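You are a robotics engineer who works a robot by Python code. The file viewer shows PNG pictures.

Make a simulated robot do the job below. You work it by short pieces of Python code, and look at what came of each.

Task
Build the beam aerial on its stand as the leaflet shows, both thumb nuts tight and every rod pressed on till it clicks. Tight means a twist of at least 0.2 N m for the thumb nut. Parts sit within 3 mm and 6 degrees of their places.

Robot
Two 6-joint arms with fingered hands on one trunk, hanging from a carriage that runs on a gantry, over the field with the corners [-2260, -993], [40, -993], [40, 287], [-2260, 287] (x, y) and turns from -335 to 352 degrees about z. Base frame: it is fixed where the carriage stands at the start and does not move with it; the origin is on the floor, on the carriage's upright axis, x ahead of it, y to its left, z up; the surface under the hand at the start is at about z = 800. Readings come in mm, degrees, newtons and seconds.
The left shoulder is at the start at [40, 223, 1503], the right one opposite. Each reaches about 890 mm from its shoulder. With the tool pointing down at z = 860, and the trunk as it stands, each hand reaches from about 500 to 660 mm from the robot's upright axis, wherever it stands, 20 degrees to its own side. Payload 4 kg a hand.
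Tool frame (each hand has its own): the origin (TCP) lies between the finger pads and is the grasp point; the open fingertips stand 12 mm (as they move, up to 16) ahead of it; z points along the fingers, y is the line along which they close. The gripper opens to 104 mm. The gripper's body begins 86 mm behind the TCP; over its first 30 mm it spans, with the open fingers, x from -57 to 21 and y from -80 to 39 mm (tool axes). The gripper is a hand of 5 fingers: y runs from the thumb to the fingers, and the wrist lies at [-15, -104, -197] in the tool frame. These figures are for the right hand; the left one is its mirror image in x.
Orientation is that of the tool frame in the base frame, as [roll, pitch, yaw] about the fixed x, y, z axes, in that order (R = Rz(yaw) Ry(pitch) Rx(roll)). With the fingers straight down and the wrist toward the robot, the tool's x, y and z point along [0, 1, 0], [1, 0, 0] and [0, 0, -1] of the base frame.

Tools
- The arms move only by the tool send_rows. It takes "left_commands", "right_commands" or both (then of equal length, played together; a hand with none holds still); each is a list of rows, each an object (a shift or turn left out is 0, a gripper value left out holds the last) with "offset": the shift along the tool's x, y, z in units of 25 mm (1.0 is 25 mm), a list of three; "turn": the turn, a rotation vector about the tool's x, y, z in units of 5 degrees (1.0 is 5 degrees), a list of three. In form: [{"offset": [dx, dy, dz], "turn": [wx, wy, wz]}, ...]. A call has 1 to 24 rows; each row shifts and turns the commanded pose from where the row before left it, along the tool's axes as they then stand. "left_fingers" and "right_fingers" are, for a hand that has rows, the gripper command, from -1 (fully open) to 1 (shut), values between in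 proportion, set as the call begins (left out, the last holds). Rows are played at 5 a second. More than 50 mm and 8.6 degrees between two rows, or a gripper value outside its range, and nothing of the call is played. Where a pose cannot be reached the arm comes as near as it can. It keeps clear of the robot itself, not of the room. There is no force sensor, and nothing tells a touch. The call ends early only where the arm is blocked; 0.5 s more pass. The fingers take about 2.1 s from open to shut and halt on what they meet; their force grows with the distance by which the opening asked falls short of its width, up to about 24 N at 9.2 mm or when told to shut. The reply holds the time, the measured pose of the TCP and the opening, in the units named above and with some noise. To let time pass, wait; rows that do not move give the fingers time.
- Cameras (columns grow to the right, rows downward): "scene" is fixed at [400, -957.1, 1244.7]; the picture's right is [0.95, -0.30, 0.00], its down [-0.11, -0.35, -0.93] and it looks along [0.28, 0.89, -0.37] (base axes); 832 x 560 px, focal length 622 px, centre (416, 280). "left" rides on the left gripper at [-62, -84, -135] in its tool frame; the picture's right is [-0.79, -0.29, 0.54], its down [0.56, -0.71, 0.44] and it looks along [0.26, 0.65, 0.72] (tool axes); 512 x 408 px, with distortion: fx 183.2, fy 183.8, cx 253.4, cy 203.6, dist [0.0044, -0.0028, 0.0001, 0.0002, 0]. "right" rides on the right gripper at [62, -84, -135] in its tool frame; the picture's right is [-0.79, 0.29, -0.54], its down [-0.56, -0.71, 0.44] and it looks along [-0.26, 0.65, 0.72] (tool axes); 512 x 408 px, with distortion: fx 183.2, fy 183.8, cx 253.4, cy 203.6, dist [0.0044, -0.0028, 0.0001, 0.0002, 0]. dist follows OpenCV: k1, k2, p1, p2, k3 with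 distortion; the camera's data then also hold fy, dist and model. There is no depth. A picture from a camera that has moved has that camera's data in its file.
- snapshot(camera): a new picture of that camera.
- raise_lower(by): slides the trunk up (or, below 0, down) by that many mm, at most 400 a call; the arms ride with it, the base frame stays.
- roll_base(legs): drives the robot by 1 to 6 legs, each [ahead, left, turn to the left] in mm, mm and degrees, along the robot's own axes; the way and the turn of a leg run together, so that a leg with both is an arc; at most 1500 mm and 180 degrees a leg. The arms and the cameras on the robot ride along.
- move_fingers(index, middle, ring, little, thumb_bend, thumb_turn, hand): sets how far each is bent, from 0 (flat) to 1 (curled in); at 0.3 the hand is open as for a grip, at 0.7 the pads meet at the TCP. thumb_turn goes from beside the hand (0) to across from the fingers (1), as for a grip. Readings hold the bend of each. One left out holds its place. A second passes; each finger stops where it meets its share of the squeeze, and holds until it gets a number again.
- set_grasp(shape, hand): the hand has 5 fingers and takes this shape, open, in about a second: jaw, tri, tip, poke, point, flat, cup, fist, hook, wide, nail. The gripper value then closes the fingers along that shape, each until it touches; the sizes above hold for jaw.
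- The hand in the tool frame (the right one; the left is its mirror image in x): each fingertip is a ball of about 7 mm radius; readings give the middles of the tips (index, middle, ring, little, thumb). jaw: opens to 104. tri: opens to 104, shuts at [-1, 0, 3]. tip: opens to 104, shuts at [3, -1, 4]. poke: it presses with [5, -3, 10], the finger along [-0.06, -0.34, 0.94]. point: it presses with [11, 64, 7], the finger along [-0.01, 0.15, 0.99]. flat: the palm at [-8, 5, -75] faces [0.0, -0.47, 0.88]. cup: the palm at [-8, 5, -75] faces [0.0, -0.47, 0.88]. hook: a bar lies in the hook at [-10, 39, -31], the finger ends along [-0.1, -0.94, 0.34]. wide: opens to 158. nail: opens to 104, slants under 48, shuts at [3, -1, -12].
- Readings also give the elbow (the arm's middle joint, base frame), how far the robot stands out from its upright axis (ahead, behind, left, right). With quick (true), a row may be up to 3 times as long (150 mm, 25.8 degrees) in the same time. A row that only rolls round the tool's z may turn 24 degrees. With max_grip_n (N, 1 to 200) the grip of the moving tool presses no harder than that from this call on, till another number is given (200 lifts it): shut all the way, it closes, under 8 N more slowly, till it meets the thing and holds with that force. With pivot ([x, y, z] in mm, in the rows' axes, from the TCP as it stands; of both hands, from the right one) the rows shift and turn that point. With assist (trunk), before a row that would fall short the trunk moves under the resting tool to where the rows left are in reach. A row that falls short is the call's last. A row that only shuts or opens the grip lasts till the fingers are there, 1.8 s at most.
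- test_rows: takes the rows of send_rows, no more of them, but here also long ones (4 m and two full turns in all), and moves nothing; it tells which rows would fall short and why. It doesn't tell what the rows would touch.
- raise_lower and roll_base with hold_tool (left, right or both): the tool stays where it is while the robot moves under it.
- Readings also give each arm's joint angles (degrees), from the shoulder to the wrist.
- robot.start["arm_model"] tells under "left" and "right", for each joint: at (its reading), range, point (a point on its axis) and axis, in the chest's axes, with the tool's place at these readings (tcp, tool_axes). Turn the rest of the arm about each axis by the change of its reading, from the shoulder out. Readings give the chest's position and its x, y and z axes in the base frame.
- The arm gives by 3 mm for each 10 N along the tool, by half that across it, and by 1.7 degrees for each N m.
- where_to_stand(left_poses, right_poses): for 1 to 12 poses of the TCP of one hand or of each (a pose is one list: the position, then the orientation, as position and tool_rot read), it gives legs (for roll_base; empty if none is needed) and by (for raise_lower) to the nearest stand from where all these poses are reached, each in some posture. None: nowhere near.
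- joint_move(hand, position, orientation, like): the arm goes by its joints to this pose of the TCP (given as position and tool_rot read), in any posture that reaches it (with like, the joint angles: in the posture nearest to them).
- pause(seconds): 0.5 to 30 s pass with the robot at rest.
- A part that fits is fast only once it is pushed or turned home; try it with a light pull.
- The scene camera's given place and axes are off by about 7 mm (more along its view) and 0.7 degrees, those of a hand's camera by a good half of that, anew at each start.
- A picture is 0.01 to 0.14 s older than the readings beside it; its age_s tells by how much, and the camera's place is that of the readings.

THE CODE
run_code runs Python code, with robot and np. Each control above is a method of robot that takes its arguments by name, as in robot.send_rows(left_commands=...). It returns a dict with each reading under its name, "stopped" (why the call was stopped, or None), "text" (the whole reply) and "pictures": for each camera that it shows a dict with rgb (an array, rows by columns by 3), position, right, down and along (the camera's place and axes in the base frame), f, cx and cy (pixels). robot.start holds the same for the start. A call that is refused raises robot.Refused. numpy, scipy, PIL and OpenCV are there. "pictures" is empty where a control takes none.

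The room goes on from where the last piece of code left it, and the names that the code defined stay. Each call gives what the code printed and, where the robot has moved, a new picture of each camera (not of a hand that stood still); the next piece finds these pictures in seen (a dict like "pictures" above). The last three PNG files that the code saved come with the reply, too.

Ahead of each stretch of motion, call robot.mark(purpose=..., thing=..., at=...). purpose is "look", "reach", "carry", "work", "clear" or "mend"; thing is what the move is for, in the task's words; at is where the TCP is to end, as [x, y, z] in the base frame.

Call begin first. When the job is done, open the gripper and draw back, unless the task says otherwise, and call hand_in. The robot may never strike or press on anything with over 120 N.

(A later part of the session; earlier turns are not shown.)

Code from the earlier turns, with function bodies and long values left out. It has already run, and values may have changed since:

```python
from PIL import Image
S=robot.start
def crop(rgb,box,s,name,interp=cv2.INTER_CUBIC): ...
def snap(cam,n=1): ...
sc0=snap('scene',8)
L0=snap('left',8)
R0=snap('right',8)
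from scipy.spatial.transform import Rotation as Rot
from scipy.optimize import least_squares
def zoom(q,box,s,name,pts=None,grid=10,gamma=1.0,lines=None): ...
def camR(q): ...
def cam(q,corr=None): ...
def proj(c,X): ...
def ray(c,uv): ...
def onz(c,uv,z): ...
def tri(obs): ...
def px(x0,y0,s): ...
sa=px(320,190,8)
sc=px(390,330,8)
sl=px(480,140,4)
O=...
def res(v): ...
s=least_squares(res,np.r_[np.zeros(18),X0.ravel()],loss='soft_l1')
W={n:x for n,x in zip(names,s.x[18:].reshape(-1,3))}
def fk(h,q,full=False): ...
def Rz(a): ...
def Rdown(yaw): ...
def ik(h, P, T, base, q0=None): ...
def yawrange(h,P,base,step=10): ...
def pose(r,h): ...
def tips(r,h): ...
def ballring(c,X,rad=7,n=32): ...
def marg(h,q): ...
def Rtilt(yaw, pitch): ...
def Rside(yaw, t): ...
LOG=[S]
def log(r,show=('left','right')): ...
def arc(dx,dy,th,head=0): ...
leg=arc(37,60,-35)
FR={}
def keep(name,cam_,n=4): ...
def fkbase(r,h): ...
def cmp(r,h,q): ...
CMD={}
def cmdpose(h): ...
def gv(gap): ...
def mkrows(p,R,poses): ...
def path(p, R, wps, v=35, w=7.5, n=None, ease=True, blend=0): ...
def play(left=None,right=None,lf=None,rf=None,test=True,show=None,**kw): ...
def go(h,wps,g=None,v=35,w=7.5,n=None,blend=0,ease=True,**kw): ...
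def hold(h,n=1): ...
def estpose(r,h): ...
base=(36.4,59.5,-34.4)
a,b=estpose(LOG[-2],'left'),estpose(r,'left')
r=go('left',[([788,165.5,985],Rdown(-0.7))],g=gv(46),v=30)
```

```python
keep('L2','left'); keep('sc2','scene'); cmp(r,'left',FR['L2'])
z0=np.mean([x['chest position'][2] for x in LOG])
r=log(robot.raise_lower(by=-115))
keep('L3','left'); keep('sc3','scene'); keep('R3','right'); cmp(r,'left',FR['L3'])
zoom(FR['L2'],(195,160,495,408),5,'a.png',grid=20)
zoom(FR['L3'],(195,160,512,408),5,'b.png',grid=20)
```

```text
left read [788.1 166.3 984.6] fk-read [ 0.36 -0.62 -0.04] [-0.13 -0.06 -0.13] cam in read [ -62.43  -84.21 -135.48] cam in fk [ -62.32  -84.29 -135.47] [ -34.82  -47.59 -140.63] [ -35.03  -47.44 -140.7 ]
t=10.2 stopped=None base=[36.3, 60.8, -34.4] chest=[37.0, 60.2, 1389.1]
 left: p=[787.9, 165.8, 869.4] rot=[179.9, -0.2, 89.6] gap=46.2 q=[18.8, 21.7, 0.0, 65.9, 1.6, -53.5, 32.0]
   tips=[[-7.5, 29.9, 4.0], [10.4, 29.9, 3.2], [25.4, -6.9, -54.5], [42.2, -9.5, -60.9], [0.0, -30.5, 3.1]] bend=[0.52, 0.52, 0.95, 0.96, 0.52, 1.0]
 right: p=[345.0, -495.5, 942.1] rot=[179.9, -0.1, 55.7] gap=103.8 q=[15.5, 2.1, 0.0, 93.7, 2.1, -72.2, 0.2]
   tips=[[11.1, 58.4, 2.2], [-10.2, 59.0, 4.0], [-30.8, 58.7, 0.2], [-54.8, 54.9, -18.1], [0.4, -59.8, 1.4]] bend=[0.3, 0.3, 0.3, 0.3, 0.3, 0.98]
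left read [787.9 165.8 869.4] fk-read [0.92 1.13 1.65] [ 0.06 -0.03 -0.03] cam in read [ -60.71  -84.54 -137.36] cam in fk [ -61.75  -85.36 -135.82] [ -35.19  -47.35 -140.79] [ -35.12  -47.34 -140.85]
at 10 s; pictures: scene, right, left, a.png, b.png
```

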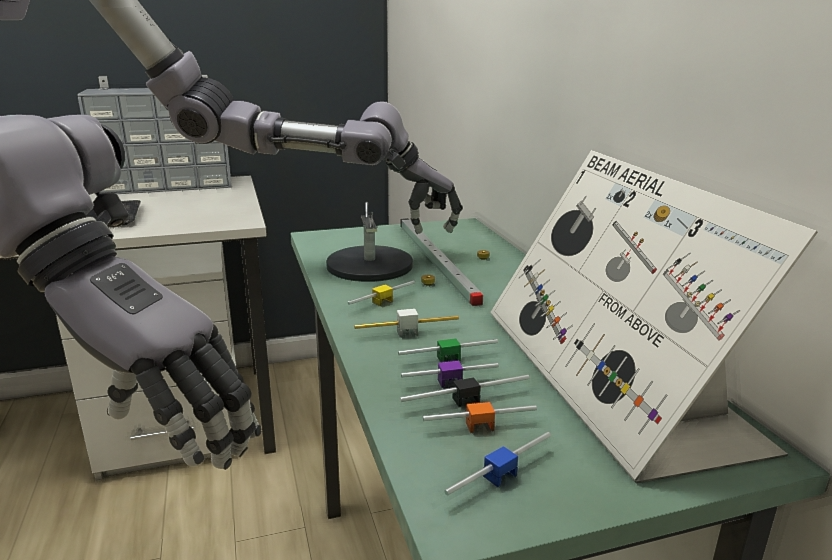

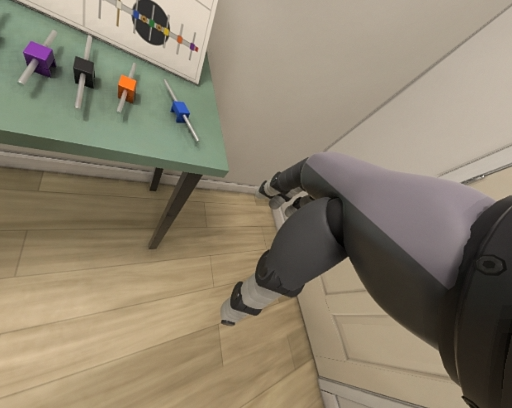

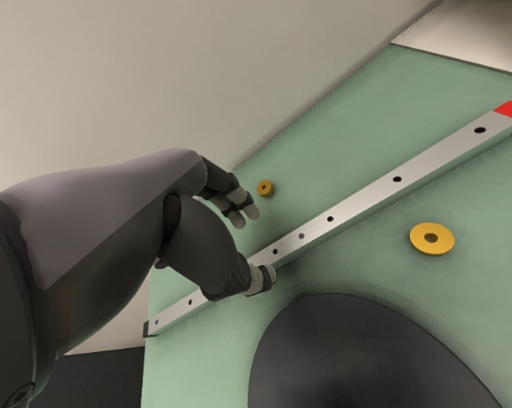

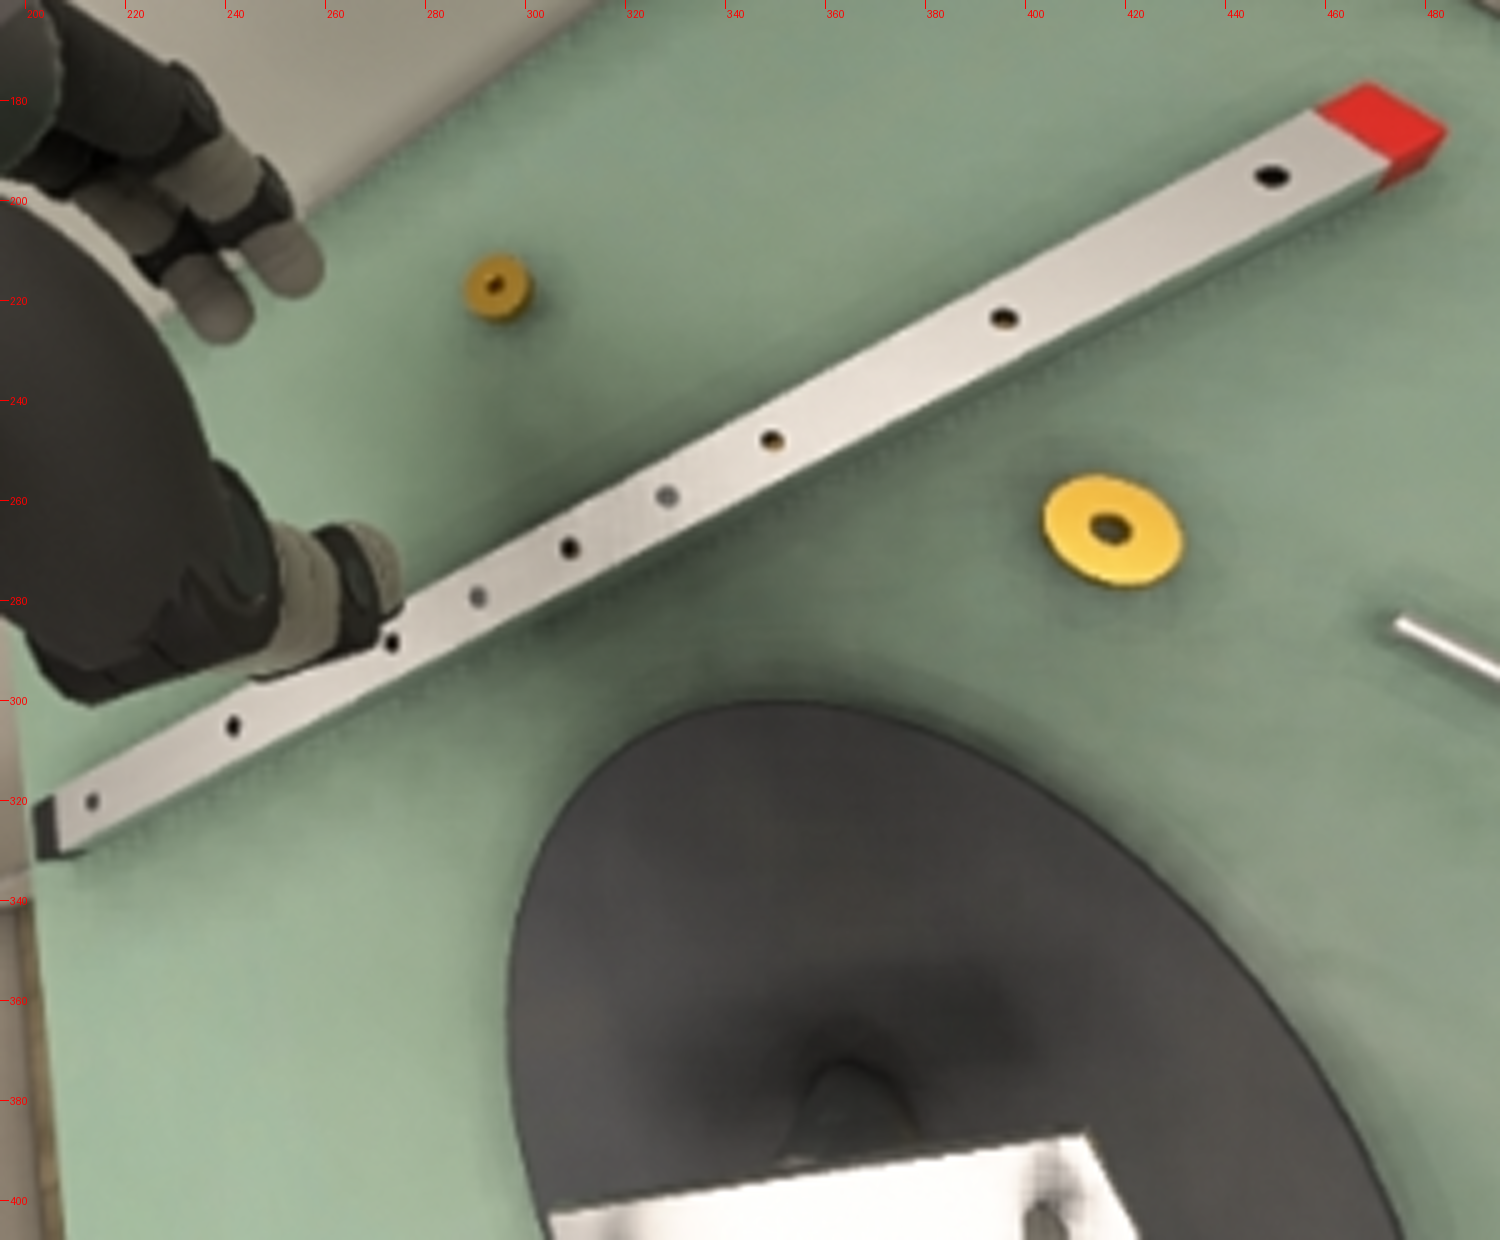

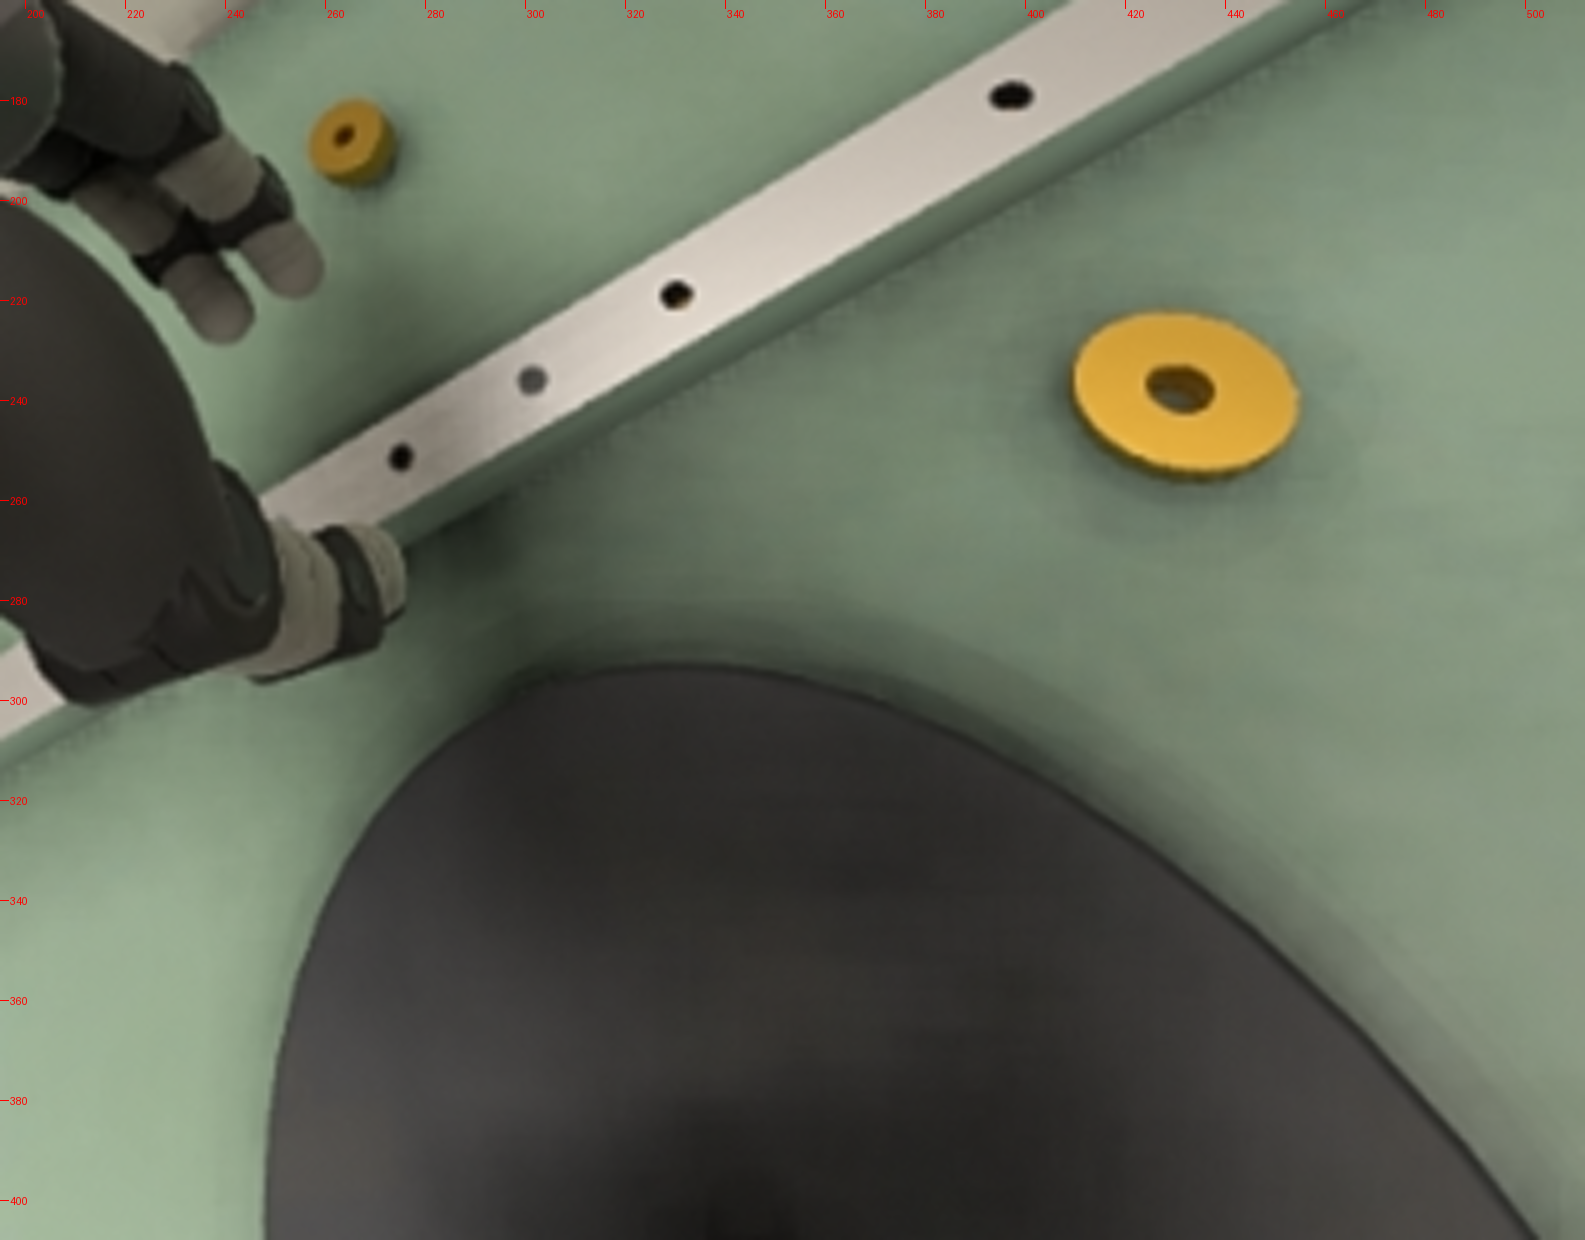

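```python
MNT={'left':(np.array([-61.7,-84.2,-135.6]),Rot.from_rotvec(np.radians([-35.05,-47.43,-140.78])).as_matrix()),
     'right':(np.array([61.7,-84.0,-135.0]),Rot.from_rotvec(np.radians([-35.05,47.43,140.78])).as_matrix())}
def toolpose(q):
    h=q['cam']; r=q['r']; mp,mR=MNT[h]
    Rc=camR(q)@mR.T; pc=q['position']-Rc@mp
    p,R=pose(r,h); pf,Rf=fkbase(r,h)
    return (p+pf+pc)/3, Rot.from_matrix([R,Rf,Rc]).mean(weights=[.5,1,1]).as_matrix()
CORR={'scene':s.x[:6].copy(),'left':np.zeros(6),'right':np.zeros(6)}
DEL={}
def mount(h,corr=None):
    corr=CORR[h] if corr is None else corr
    mp,mR=MNT[h]; return mp+mR@corr[:3], mR@Rot.from_rotvec(np.radians(corr[3:6])).as_matrix()
def intr(q): return dict(fx=q['f'],fy=q.get('fy',q['f']),cx=q['cx'],cy=q['cy'],dist=np.array(q.get('dist',np.zeros(5))))
def toolcam(h,corr=None):
    p,R=mount(h,corr); return dict(p=p,R=R,**intr(L0))
def fpose(name,d=None):
    q=FR[name]
    if 'tp' not in q: q['tp']=toolpose(q)
    p,R=q['tp']; d=DEL.get(name,np.zeros(6)) if d is None else d
    return p+d[:3],Rot.from_rotvec(np.radians(d[3:])).as_matrix()@R
def fcam(name,corr=None,d=None):
    q=FR[name]; h=q['cam']
    if h=='scene': return cam(q,CORR[h] if corr is None else corr)
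    p,R=fpose(name,d); mp,mR=mount(h,corr)
    return dict(p=p+R@mp,R=R@mR,**intr(q))
def gray(q): return q['f32'].mean(2)
def dot(q,uv,rad=3.5,ch=None):
    g=gray(q) if ch is None else ch; u,v=uv
    for it in range(4):
        yy,xx=np.mgrid[int(v)-12:int(v)+13,int(u)-12:int(u)+13]; yy=np.clip(yy,0,g.shape[0]-1); xx=np.clip(xx,0,g.shape[1]-1)
        d=np.hypot(xx+.5-u,yy+.5-v); a=g[yy,xx]; m=d<=rad
        bg=np.percentile(a[(d>rad-1)&(d<=rad+.5)],60); lo=a[m].min()
        w=np.clip((bg-a)/(bg-lo)-0.25,0,0.6)*m
        u,v=(w*(xx+.5)).sum()/w.sum(),(w*(yy+.5)).sum()/w.sum()
    return np.array([u,v])
OBS=[] # (frame,point,uv,sigma)
for n in O:
    for k,uv in O[n].items():
        f={'s':'sc0','l':'L0','r':'R0'}[k]; sg=0.5
        if n[0] in 'rs' and len(n)==2:
            uv2=dot(FR[f],uv,2.5 if k!='s' else 2.2); sg=0.2 if k!='s' else 0.3
            if np.linalg.norm(uv2-uv)<0.8: uv=uv2
        if n.startswith('sb') : sg=1.0
        OBS.append((f,n,np.array(uv),sg))
z5=px(195,160,5)
for f,d in (('L2',dict(r1=(1272,176),r2=(1004,318),r3=(772,440),s1=(667,496),r4=(570,548),s2=(478,597),r6=(233,726),r7=(92,802),nutA=(1110,529),nutB=(495,285))),
            ('L3',dict(r2=(1011,96),r3=(676,295),s1=(532,380),r4=(401,457),nutA=(1180,389),nutB=(344,135)))):
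    for n,p in d.items():
        uv=z5(*p)
        if not n.startswith('nut'): uv=dot(FR[f],uv,{'r1':5,'r2':5.5 if f=='L3' else 4.5,'r3':4.5}.get(n,4 if f=='L3' else 3.3))
        OBS.append((f,n,uv,0.2 if not n.startswith('nut') else 0.3))
for n,uv in dict(r1=(480,130),r6=(190,302),r7=(156.5,322)).items(): OBS.append(('L3',n,dot(FR['L3'],uv,7.5 if n=='r1' else 3.5),0.25))
OBS.append(('sc0','r6',sa(769,324),0.3))
for n in ('r1','r2','r3','s1','r4','s2','r5'):
    OBS.append(('L1',n,dot(FR['L1'],proj(fcam('L1'),W[n]),2.5),0.2))
TOBS=[('left',np.array([-7.5,29.9,4.0]),z5(293,267),0.8),('left',np.array([10.4,29.9,3.2]),z5(222,313),0.8)]
zoom(FR['R1'],(0,60,200,190),7,'a.png',pts=[proj(fcam('R1'),W[n]) for n in W])
zoom(FR['R3'],(0,20,220,160),7,'b.png',pts=[proj(fcam('R3'),W[n]) for n in W])
zoom(FR['L1'],(230,100,500,250),5.5,'c.png',pts=[o[2] for o in OBS if o[0]=='L1'])
```

```text
at 10 s; pictures: a.png, b.png, c.png
```

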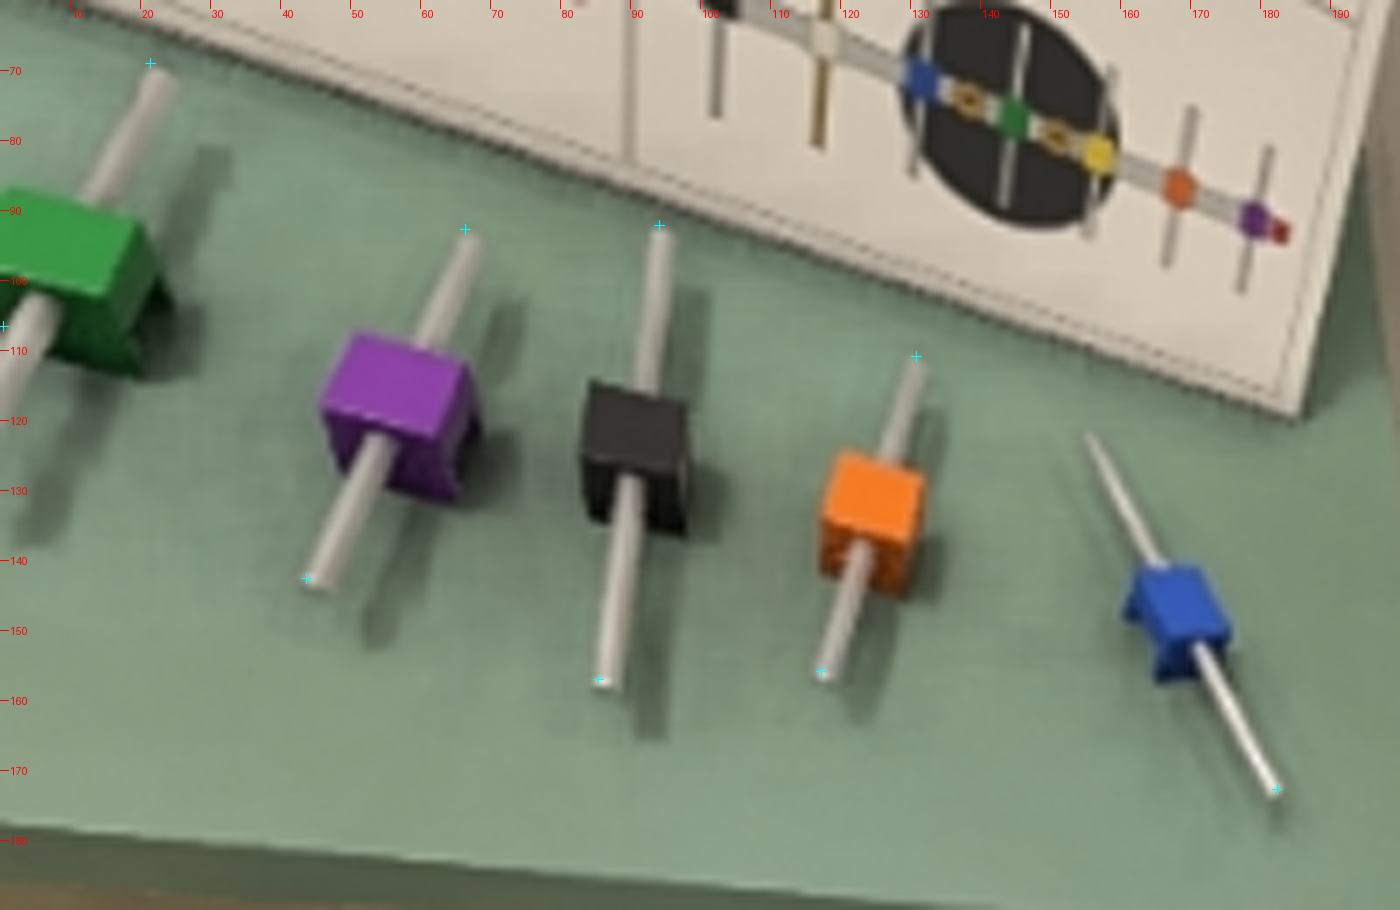

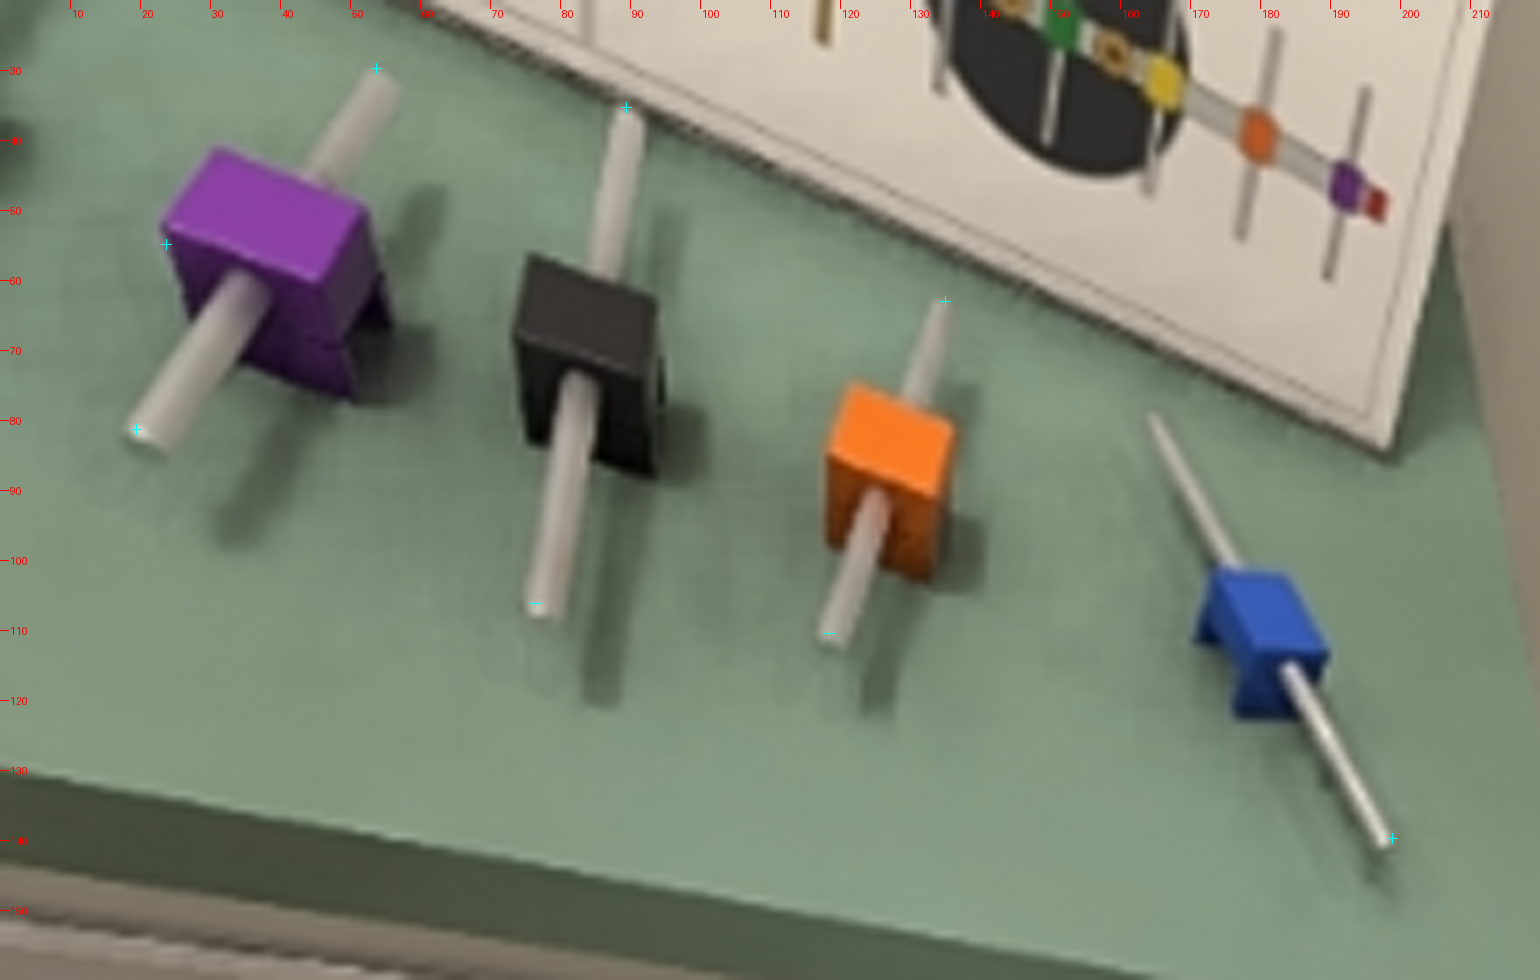

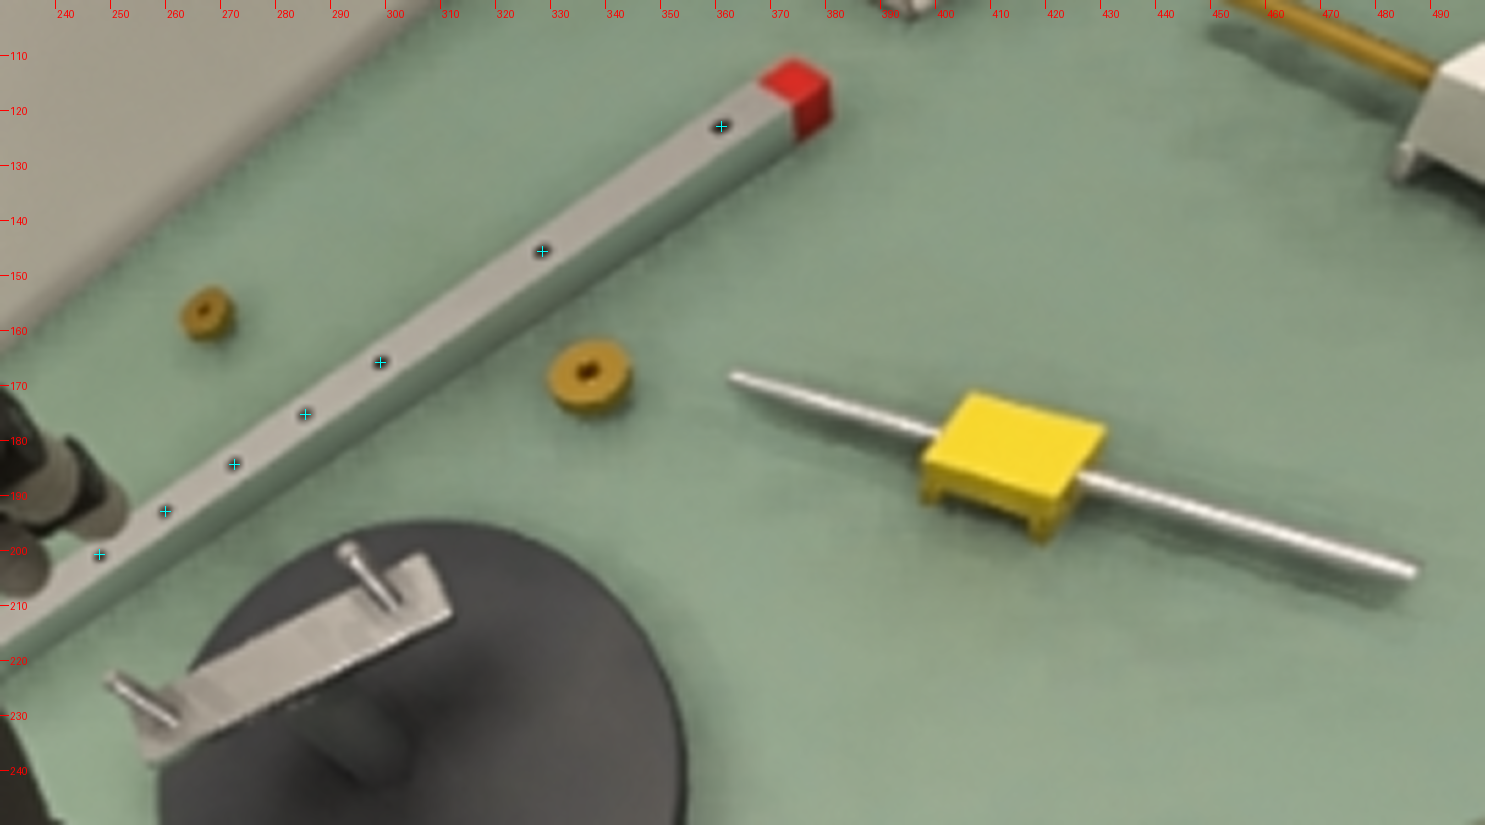

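```python
def add(f,fn,d,sg=0.4):
    for n,p in d.items(): OBS.append((f,n,fn(*p),sg))
add('R1',px(0,60,7),dict(gre1=(163,76),pur1=(472,238),pur0=(318,583),bla1=(660,230),bla0=(606,683),ora1=(918,363),ora0=(824,676),blu1=(1089,435),blu0=(1275,792),lfBR=(1297,415)),0.5)
add('R3',px(0,20,7),dict(pur1=(385,80),pur0=(146,440),bla1=(629,110),bla0=(542,612),ora1=(942,302),ora0=(832,640),blu1=(1151,415),blu0=(1386,843),lfBR=(1388,450)),0.5)
add('sc0',sc,dict(blu1=(1275,829)),0.5); add('sc0',sl,dict(lfBR=(622,1358)),0.6)
add('L1',px(230,100,5.5),dict(stud1=(348,551),stud2=(112,681),nutA=(588,372),nutB=(203,311),yel1=(731,375),yel0=(1414,572)),0.5)
HOLE=dict(r1=-3,r2=-2,r3=-1,s1=-.5,r4=0,s2=.5,r5=1,r6=2,r7=3)
GRP=[['nutA','nutB'],['yel0','yel1','gre0','gre1','pur0','pur1','bla0','bla1','ora0','ora1','blu0','blu1'],['stud1','stud2'],['sb1','sb2'],['lfBL','lfBR']]
EXTRA=[]
def BA(verbose=True,show=None):
    from scipy.sparse import lil_matrix
    fr=sorted({o[0] for o in OBS if FR[o[0]]['cam']!='scene'}); pn=sorted({o[1] for o in OBS})
    for n in pn:
        if n not in W: W[n]=tri([(fcam(o[0]),o[2]) for o in OBS if o[1]==n])
    fi={f:18+6*i for i,f in enumerate(fr)}; k=18+6*len(fr); pi={n:k+3*i for i,n in enumerate(pn)}
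    v0=np.r_[CORR['scene'],CORR['left'],CORR['right'],np.concatenate([DEL.get(f,np.zeros(6)) for f in fr]),np.concatenate([W[n] for n in pn])]
    ci={'scene':0,'left':6,'right':12}; byf={}
    for o in OBS: byf.setdefault(o[0],[]).append(o)
    def res(v):
        r=[]
        for f,os_ in byf.items():
            h=FR[f]['cam']; c=fcam(f,v[ci[h]:ci[h]+6],v[fi[f]:fi[f]+6] if f in fi else None)
            X=np.array([v[pi[o[1]]:pi[o[1]]+3] for o in os_])
            r.append(((proj(c,X)-np.array([o[2] for o in os_]))/np.array([[o[3]] for o in os_])).ravel())
        for h,x,uv,sg in TOBS: r.append((proj(toolcam(h,v[ci[h]:ci[h]+6]),x)-uv)/sg)
        r.append(v[0:6]/np.array([3,3,6,.45,.45,.45])); r.append(v[6:12]/np.array([2,2,3.5,.3,.3,.3])); r.append(v[12:18]/np.array([2,2,3.5,.3,.3,.3]))
        for f in fr: r.append(v[fi[f]:fi[f]+6]/np.array([.5,.5,.5,.07,.07,.07]))
        I=lambda n:v[pi[n]:pi[n]+3]
        for g in GRP:
            g=[n for n in g if n in pi]; z=np.array([I(n)[2] for n in g]); r.append((z-z.mean())/0.15)
        for pre in ('','B'):
            hs=[n for n in HOLE if pre+n in pi]
            if len(hs)>2:
                X=np.array([I(pre+n) for n in hs]); t=np.array([HOLE[n] for n in hs]); A=np.c_[np.ones(len(t)),t]
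                r.append(((X[:,:2]-A@np.linalg.lstsq(A,X[:,:2],rcond=None)[0])/0.1).ravel()); r.append((X[:,2]-X[:,2].mean())/0.1)
        r.append((I('stud1')-I('sb1'))[:2]/0.1); r.append((I('stud2')-I('sb2'))[:2]/0.1)
        r.append([(np.linalg.norm(I('stud1')-I('stud2'))-np.linalg.norm(I('s1')-I('s2')))/0.1])
        for e in EXTRA: r.append(np.atleast_1d(e(I)))
        return np.concatenate(r)
    s=least_squares(res,v0,loss='soft_l1',f_scale=1.5,max_nfev=30); v=s.x
    for h in ci: CORR[h]=v[ci[h]:ci[h]+6].copy()
    for f in fr: DEL[f]=v[fi[f]:fi[f]+6].copy()
    for n in pn: W[n]=v[pi[n]:pi[n]+3].copy()
    sd=np.sqrt(np.diag(np.linalg.pinv(s.jac.T@s.jac)))
    if verbose:
        print('rms',np.sqrt(np.mean(s.fun**2)))
        for h in ci: print(h,CORR[h],sd[ci[h]:ci[h]+6])
        for f in fr: print(f,DEL[f])
        for n in (pn if show is None else show): print(n,W[n],sd[pi[n]:pi[n]+3])
        for o in OBS:
            e=proj(fcam(o[0]),W[o[1]])-o[2]
            if np.abs(e).max()>2.5*o[3]: print('big',o[0],o[1],e)
        for h,x,uv,sg in TOBS: print('tip',h,proj(toolcam(h),x)-uv)
BA()
print(np.linalg.norm(W['r7']-W['r1'])/6)
```

```text
rms 0.4031363538002461
scene [-0.06  2.75  3.97 -0.72 -0.29 -0.69] [2.14 2.12 2.76 0.09 0.1  0.14]
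left [ 0.31  0.22  0.77 -0.03 -0.13 -0.07] [0.64 0.64 1.98 0.11 0.1  0.1 ]
right [-1.38 -0.66 -3.38 -0.15  0.09  0.03] [1.4  1.22 1.59 0.14 0.14 0.1 ]
L0 [ 0.41  0.2  -0.03  0.   -0.02 -0.  ]
L1 [-0.02 -0.13  0.33 -0.01 -0.    0.01]
L2 [-0.26  0.35 -0.01  0.03  0.01  0.01]
L3 [ 0.01 -0.49 -0.22 -0.01  0.   -0.01]
R0 [-0.18  0.18  0.07  0.01 -0.   -0.  ]
R1 [ 0.13  0.1   0.15  0.01 -0.03  0.  ]
R3 [-0.05 -0.26 -0.21 -0.02  0.04 -0.01]
bla0 [ 577.32 -334.92  821.94] [1.37 0.99 1.81]
bla1 [ 750.93 -329.24  821.97] [1.73 1.11 1.81]
blu0 [ 575.49 -503.48  821.93] [1.51 1.35 1.81]
blu1 [ 716.74 -447.56  821.96] [1.77 1.28 1.81]
gre0 [ 606.4  -222.99  821.97] [1.42 1.2  1.81]
gre1 [ 752.16 -226.86  821.95] [1.66 1.07 1.81]
lfBL [ 795.2  -107.25  808.17] [1.68 1.03 1.94]
lfBR [ 774.98 -526.84  808.18] [2.03 1.5  1.95]
lfTL [ 944.49 -114.46 1067.64] [2.41 1.58 1.7 ]
nutA [737.27  48.26 816.55] [1.41 0.83 1.91]
nutB [888.91 147.88 816.57] [1.73 1.01 1.91]
ora0 [ 591.83 -380.19  821.96] [1.44 1.09 1.81]
ora1 [ 727.09 -396.38  821.95] [1.74 1.2  1.81]
pur0 [ 593.55 -280.79  821.97] [1.35 0.92 1.81]
pur1 [ 724.57 -290.71  821.96] [1.62 1.03 1.81]
r1 [788.84 -35.98 822.14] [1.49 0.83 1.83]
r2 [789.79  32.07 822.14] [1.47 0.83 1.83]
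r3 [790.77 100.12 822.17] [1.46 0.86 1.83]
r4 [791.66 168.16 822.14] [1.46 0.92 1.83]
r5 [792.63 236.2  822.15] [1.48 1.01 1.83]
r6 [793.54 304.26 822.15] [1.5  1.12 1.83]
r7 [794.46 372.31 822.14] [1.54 1.24 1.83]
s1 [791.2  134.18 822.15] [1.46 0.89 1.83]
s2 [792.12 202.18 822.14] [1.47 0.96 1.83]
sb1 [652.52 136.84 892.23] [1.39 0.93 2.16]
sb2 [659.1  204.52 892.24] [1.42 1.01 2.15]
stud1 [652.53 136.84 922.11] [1.39 0.93 1.78]
stud2 [659.1  204.52 922.08] [1.42 1.   1.78]
whi0 [ 564.22 -126.25  822.07] [1.33 1.24 2.14]
whi1 [ 725.82 -138.3   821.19] [1.54 0.99 1.94]
yel0 [572.85 -37.61 821.98] [1.26 0.9  1.81]
yel1 [701.77  21.02 821.93] [1.44 0.91 1.81]
tip left [-0.06  0.25]
tip left [0.2  0.09]
68.05335034072114
at 10 s; pictures: none, as the robot has not moved
```

```python
def prof(q,c,P0,d,ts,ch=None):
    from scipy.ndimage import map_coordinates
    uv=proj(c,np.array(P0)+np.outer(ts,d)); a=q['f32']
    return np.stack([map_coordinates(a[...,k],[uv[:,1]-.5,uv[:,0]-.5],order=1) for k in range(3)],-1)
u=(W['r7']-W['r1']); u/=np.linalg.norm(u); nx=np.array([u[1],-u[0],0]); print(u,np.degrees(np.arctan2(u[0],u[1])))
import matplotlib; matplotlib.use('Agg'); import matplotlib.pyplot as plt
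fig,ax=plt.subplots(2,3,figsize=(18,10))
for i,f in enumerate(('L3','L0','sc0')):
    ts=np.arange(-25,20,.25); c=fcam(f)
    p=np.mean([prof(FR[f],c,W['r2']+u*k,nx,ts) for k in range(-50,-12,2)],0); ax[0,i].plot(ts,p); ax[0,i].grid(); ax[0,i].set_title(f)
    ts=np.arange(-28,4,.25)
    p=np.mean([prof(FR[f],c,W['r2']+u*k-9*nx,[0,0,1],ts) for k in range(-50,-12,2)],0); ax[1,i].plot(ts,p); ax[1,i].grid()
plt.tight_layout(); plt.savefig('a.png',dpi=80)
def circ(C,rad,n=48,R=np.eye(3)):
    t=np.linspace(0,2*np.pi,n); return np.array(C)+rad*(np.outer(np.cos(t),R[:,0])+np.outer(np.sin(t),R[:,1]))
def nutlines(c,top,R=np.eye(3),rad=12,hk=9,ht=13.5,rc=7):
    return [proj(c,circ(top,rad,R=R)),proj(c,circ(top,3,R=R)),proj(c,circ(top-hk*R[:,2],rad,R=R)),proj(c,circ(top-ht*R[:,2],rc,R=R))]
ims=[]
for f,n in (('L3','nutA'),('L3','nutB'),('sc0','nutA'),('R0','nutA')):
    c=fcam(f); uv=proj(c,W[n]).astype(int); w=28 if (f,n)==('L3','nutA') else 14
    for L in (None,nutlines(c,W[n])):
        ims.append(zoom(FR[f],(uv[0]-w,uv[1]-w,uv[0]+w,uv[1]+w),392/(2*w),None,lines=L,grid=0,gamma=.7))
def tile(ims,nc,name):
    w=max(i.size[0] for i in ims); h=max(i.size[1] for i in ims); nr=(len(ims)+nc-1)//nc
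    T=Image.new('RGB',(w*nc,h*nr))
    for k,i in enumerate(ims): T.paste(i,((k%nc)*w,(k//nc)*h))
    T.save(name)
tile(ims,4,'b.png')
```

```text
[0.01 1.   0.  ] 0.7884184215887801
Traceback (most recent call last):
  File "code15", line 7, in <module>
    import matplotlib; matplotlib.use('Agg'); import matplotlib.pyplot as plt
    ^^^^^^^^^^^^^^^^^
ModuleNotFoundError: No module named 'matplotlib'
at 10 s; pictures: none, as the robot has not moved
```

```python
from scipy.signal import find_peaks
def edges(ts,p,th=0.12):
    g=np.linalg.norm(np.gradient(p,axis=0),axis=1); from scipy.ndimage import gaussian_filter1d
    g=gaussian_filter1d(g,1.5); k,_=find_peaks(g,height=th*g.max()); return [(float(ts[i]),round(float(g[i]),1)) for i in k]
for i,f in enumerate(('L3','L2','L0','sc0','R0')):
    ts=np.arange(-16,20,.1); c=fcam(f)
    p=np.mean([prof(FR[f],c,W['r2']+u*k,nx,ts) for k in range(-50,-12,2)],0); print(f,[(round(a,1),b) for a,b in edges(ts,p)])
    ts=np.arange(-28,4,.1)
    p=np.mean([prof(FR[f],c,W['r2']+u*k-9*nx,[0,0,1],ts) for k in range(-50,-12,2)],0); print('   side',[(round(a,1),b) for a,b in edges(ts,p,0.05)])
def circ(C,rad,n=48,R=np.eye(3)):
    t=np.linspace(0,2*np.pi,n); return np.array(C)+rad*(np.outer(np.cos(t),R[:,0])+np.outer(np.sin(t),R[:,1]))
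def nutlines(c,top,R=np.eye(3),rad=12,hk=9,ht=13.5,rc=7):
    return [proj(c,circ(top,rad,R=R)),proj(c,circ(top,3,R=R)),proj(c,circ(top-hk*R[:,2],rad,R=R)),proj(c,circ(top-ht*R[:,2],rc,R=R))]
ims=[]
for f,n in (('L3','nutA'),('L3','nutB'),('sc0','nutA'),('R0','nutA')):
    c=fcam(f); uv=proj(c,W[n]).astype(int); w=28 if (f,n)==('L3','nutA') else 14
    for L in (None,nutlines(c,W[n])):
        ims.append(zoom(FR[f],(uv[0]-w,uv[1]-w,uv[0]+w,uv[1]+w),392//(2*w),None,lines=L,grid=0,gamma=.7))
def tile(ims,nc,name):
    w=max(i.size[0] for i in ims); h=max(i.size[1] for i in ims); nr=(len(ims)+nc-1)//nc
    T=Image.new('RGB',(w*nc,h*nr))
    for k,i in enumerate(ims): T.paste(i,((k%nc)*w,(k//nc)*h))
    T.save(name)
tile(ims,4,'b.png')
```

```text
L3 [(-10.1, 6.9), (10.0, 5.4)]
   side [(-23.4, 0.8), (-22.6, 0.9), (-17.7, 0.5), (-2.4, 3.1)]
L2 [(-15.1, 1.3), (-13.0, 1.4), (-10.2, 8.2), (10.0, 6.7)]
   side [(-26.5, 0.3), (-25.4, 0.3), (-22.3, 0.1), (-16.7, 0.3), (-15.7, 0.3), (-14.4, 0.3), (-13.6, 0.3), (-5.8, 2.0), (-5.2, 2.0), (-4.2, 2.1)]
L0 [(-10.3, 2.1), (10.2, 1.3)]
   side [(-26.8, 0.2), (-22.2, 0.8), (-15.6, 0.4), (-14.6, 0.4), (-13.2, 0.4), (-9.6, 0.4), (-1.8, 1.9)]
sc0 [(-10.1, 2.5), (-5.3, 0.3), (10.1, 1.7)]
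   side [(-27.4, 0.2), (-26.5, 0.2), (-25.7, 0.3), (-25.0, 0.3), (-24.2, 0.4), (-21.8, 0.7), (-21.2, 0.7), (-17.2, 0.7), (-7.5, 0.1), (-6.9, 0.1), (-1.4, 2.2)]
R0 [(-10.3, 3.0), (10.1, 2.2)]
   side [(-22.5, 0.9), (-21.8, 0.9), (-13.6, 0.5), (-13.2, 0.5), (-1.4, 2.3)]
at 10 s; pictures: b.png
```

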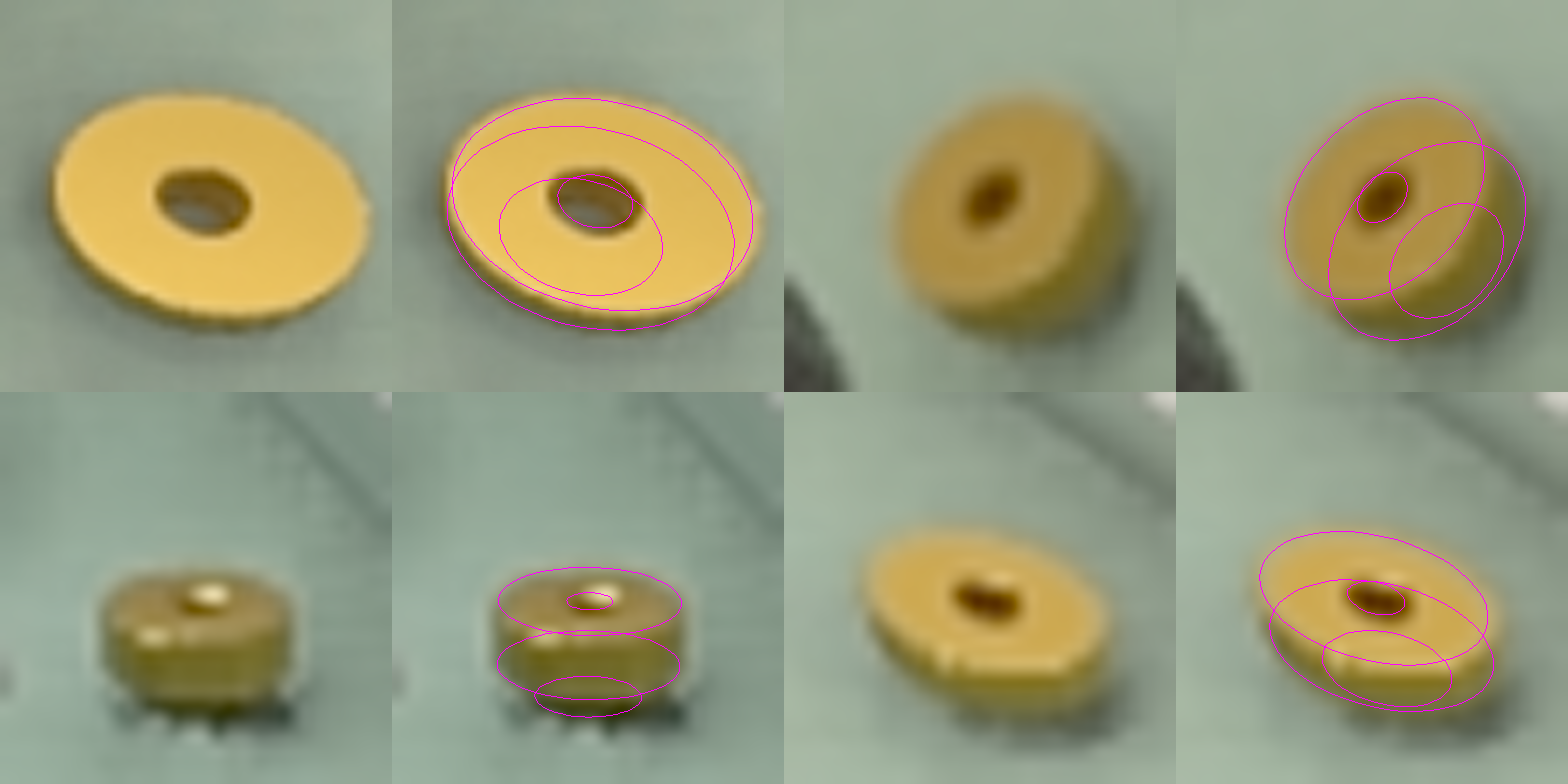

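```python
p3,R3=fpose('L3'); p2,R2=fpose('L2'); print(p2,p3,CMD['left'][0],np.degrees(Rot.from_matrix(R3@CMD['left'][1].T).as_rotvec()),np.degrees(Rot.from_matrix(R2@CMD['left'][1].T).as_rotvec()))
CMD['left']=(np.array([(p2[0]+p3[0])/2,(p2[1]+p3[1])/2,p3[2]]),Rot.from_matrix([R2,R3]).mean().as_matrix())
G=np.array([W['r4'][0]+0.3,W['r4'][1]-0.5,817.5]); RG=Rdown(-0.8)
robot.mark(purpose='reach',thing='boom',at=G.tolist())
r=go('left',[(G+[0,0,18],RG),(G,RG)],g=gv(36),v=16,blend=.5)
keep('L4','left'); keep('sc4','scene')
print(fpose('L4')[0])
c=fcam('L4')
zoom(FR['L4'],(190,120,400,300),7,'a.png',pts=[proj(c,W[n]) for n in HOLE])
zoom(FR['sc4'],(395,200,475,280),12,'b.png',lines=[ballring(fcam('sc4'),x) for x in tips(r,'left')[[0,4]]])
```

```text
[788.08 166.01 984.53] [788.07 166.12 870.34] [788.  165.5 985. ] [ 0.25 -0.1   0.3 ] [0.23 0.06 0.28]
t=11.4 stopped=None base=[36.3, 60.8, -34.4] chest=[36.9, 60.3, 1389.0]
 left: p=[790.9, 168.8, 816.9] rot=[-179.7, 0.3, 89.1] gap=35.7 q=[22.6, 19.7, 0.0, 50.7, 0.4, -41.8, 30.8]
   tips=[[-8.0, 25.1, 4.2], [9.7, 25.2, 3.8], [25.7, -7.1, -55.1], [41.5, -10.0, -61.8], [-0.2, -26.1, 2.6]] bend=[0.57, 0.56, 0.95, 0.96, 0.57, 1.0]
   read-cmd left [-1.06  1.14 -0.6 ] [-0.3  0.3 -0.1]
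[791.03 168.67 817.06]
at 11 s; pictures: scene, left, a.png, b.png
```

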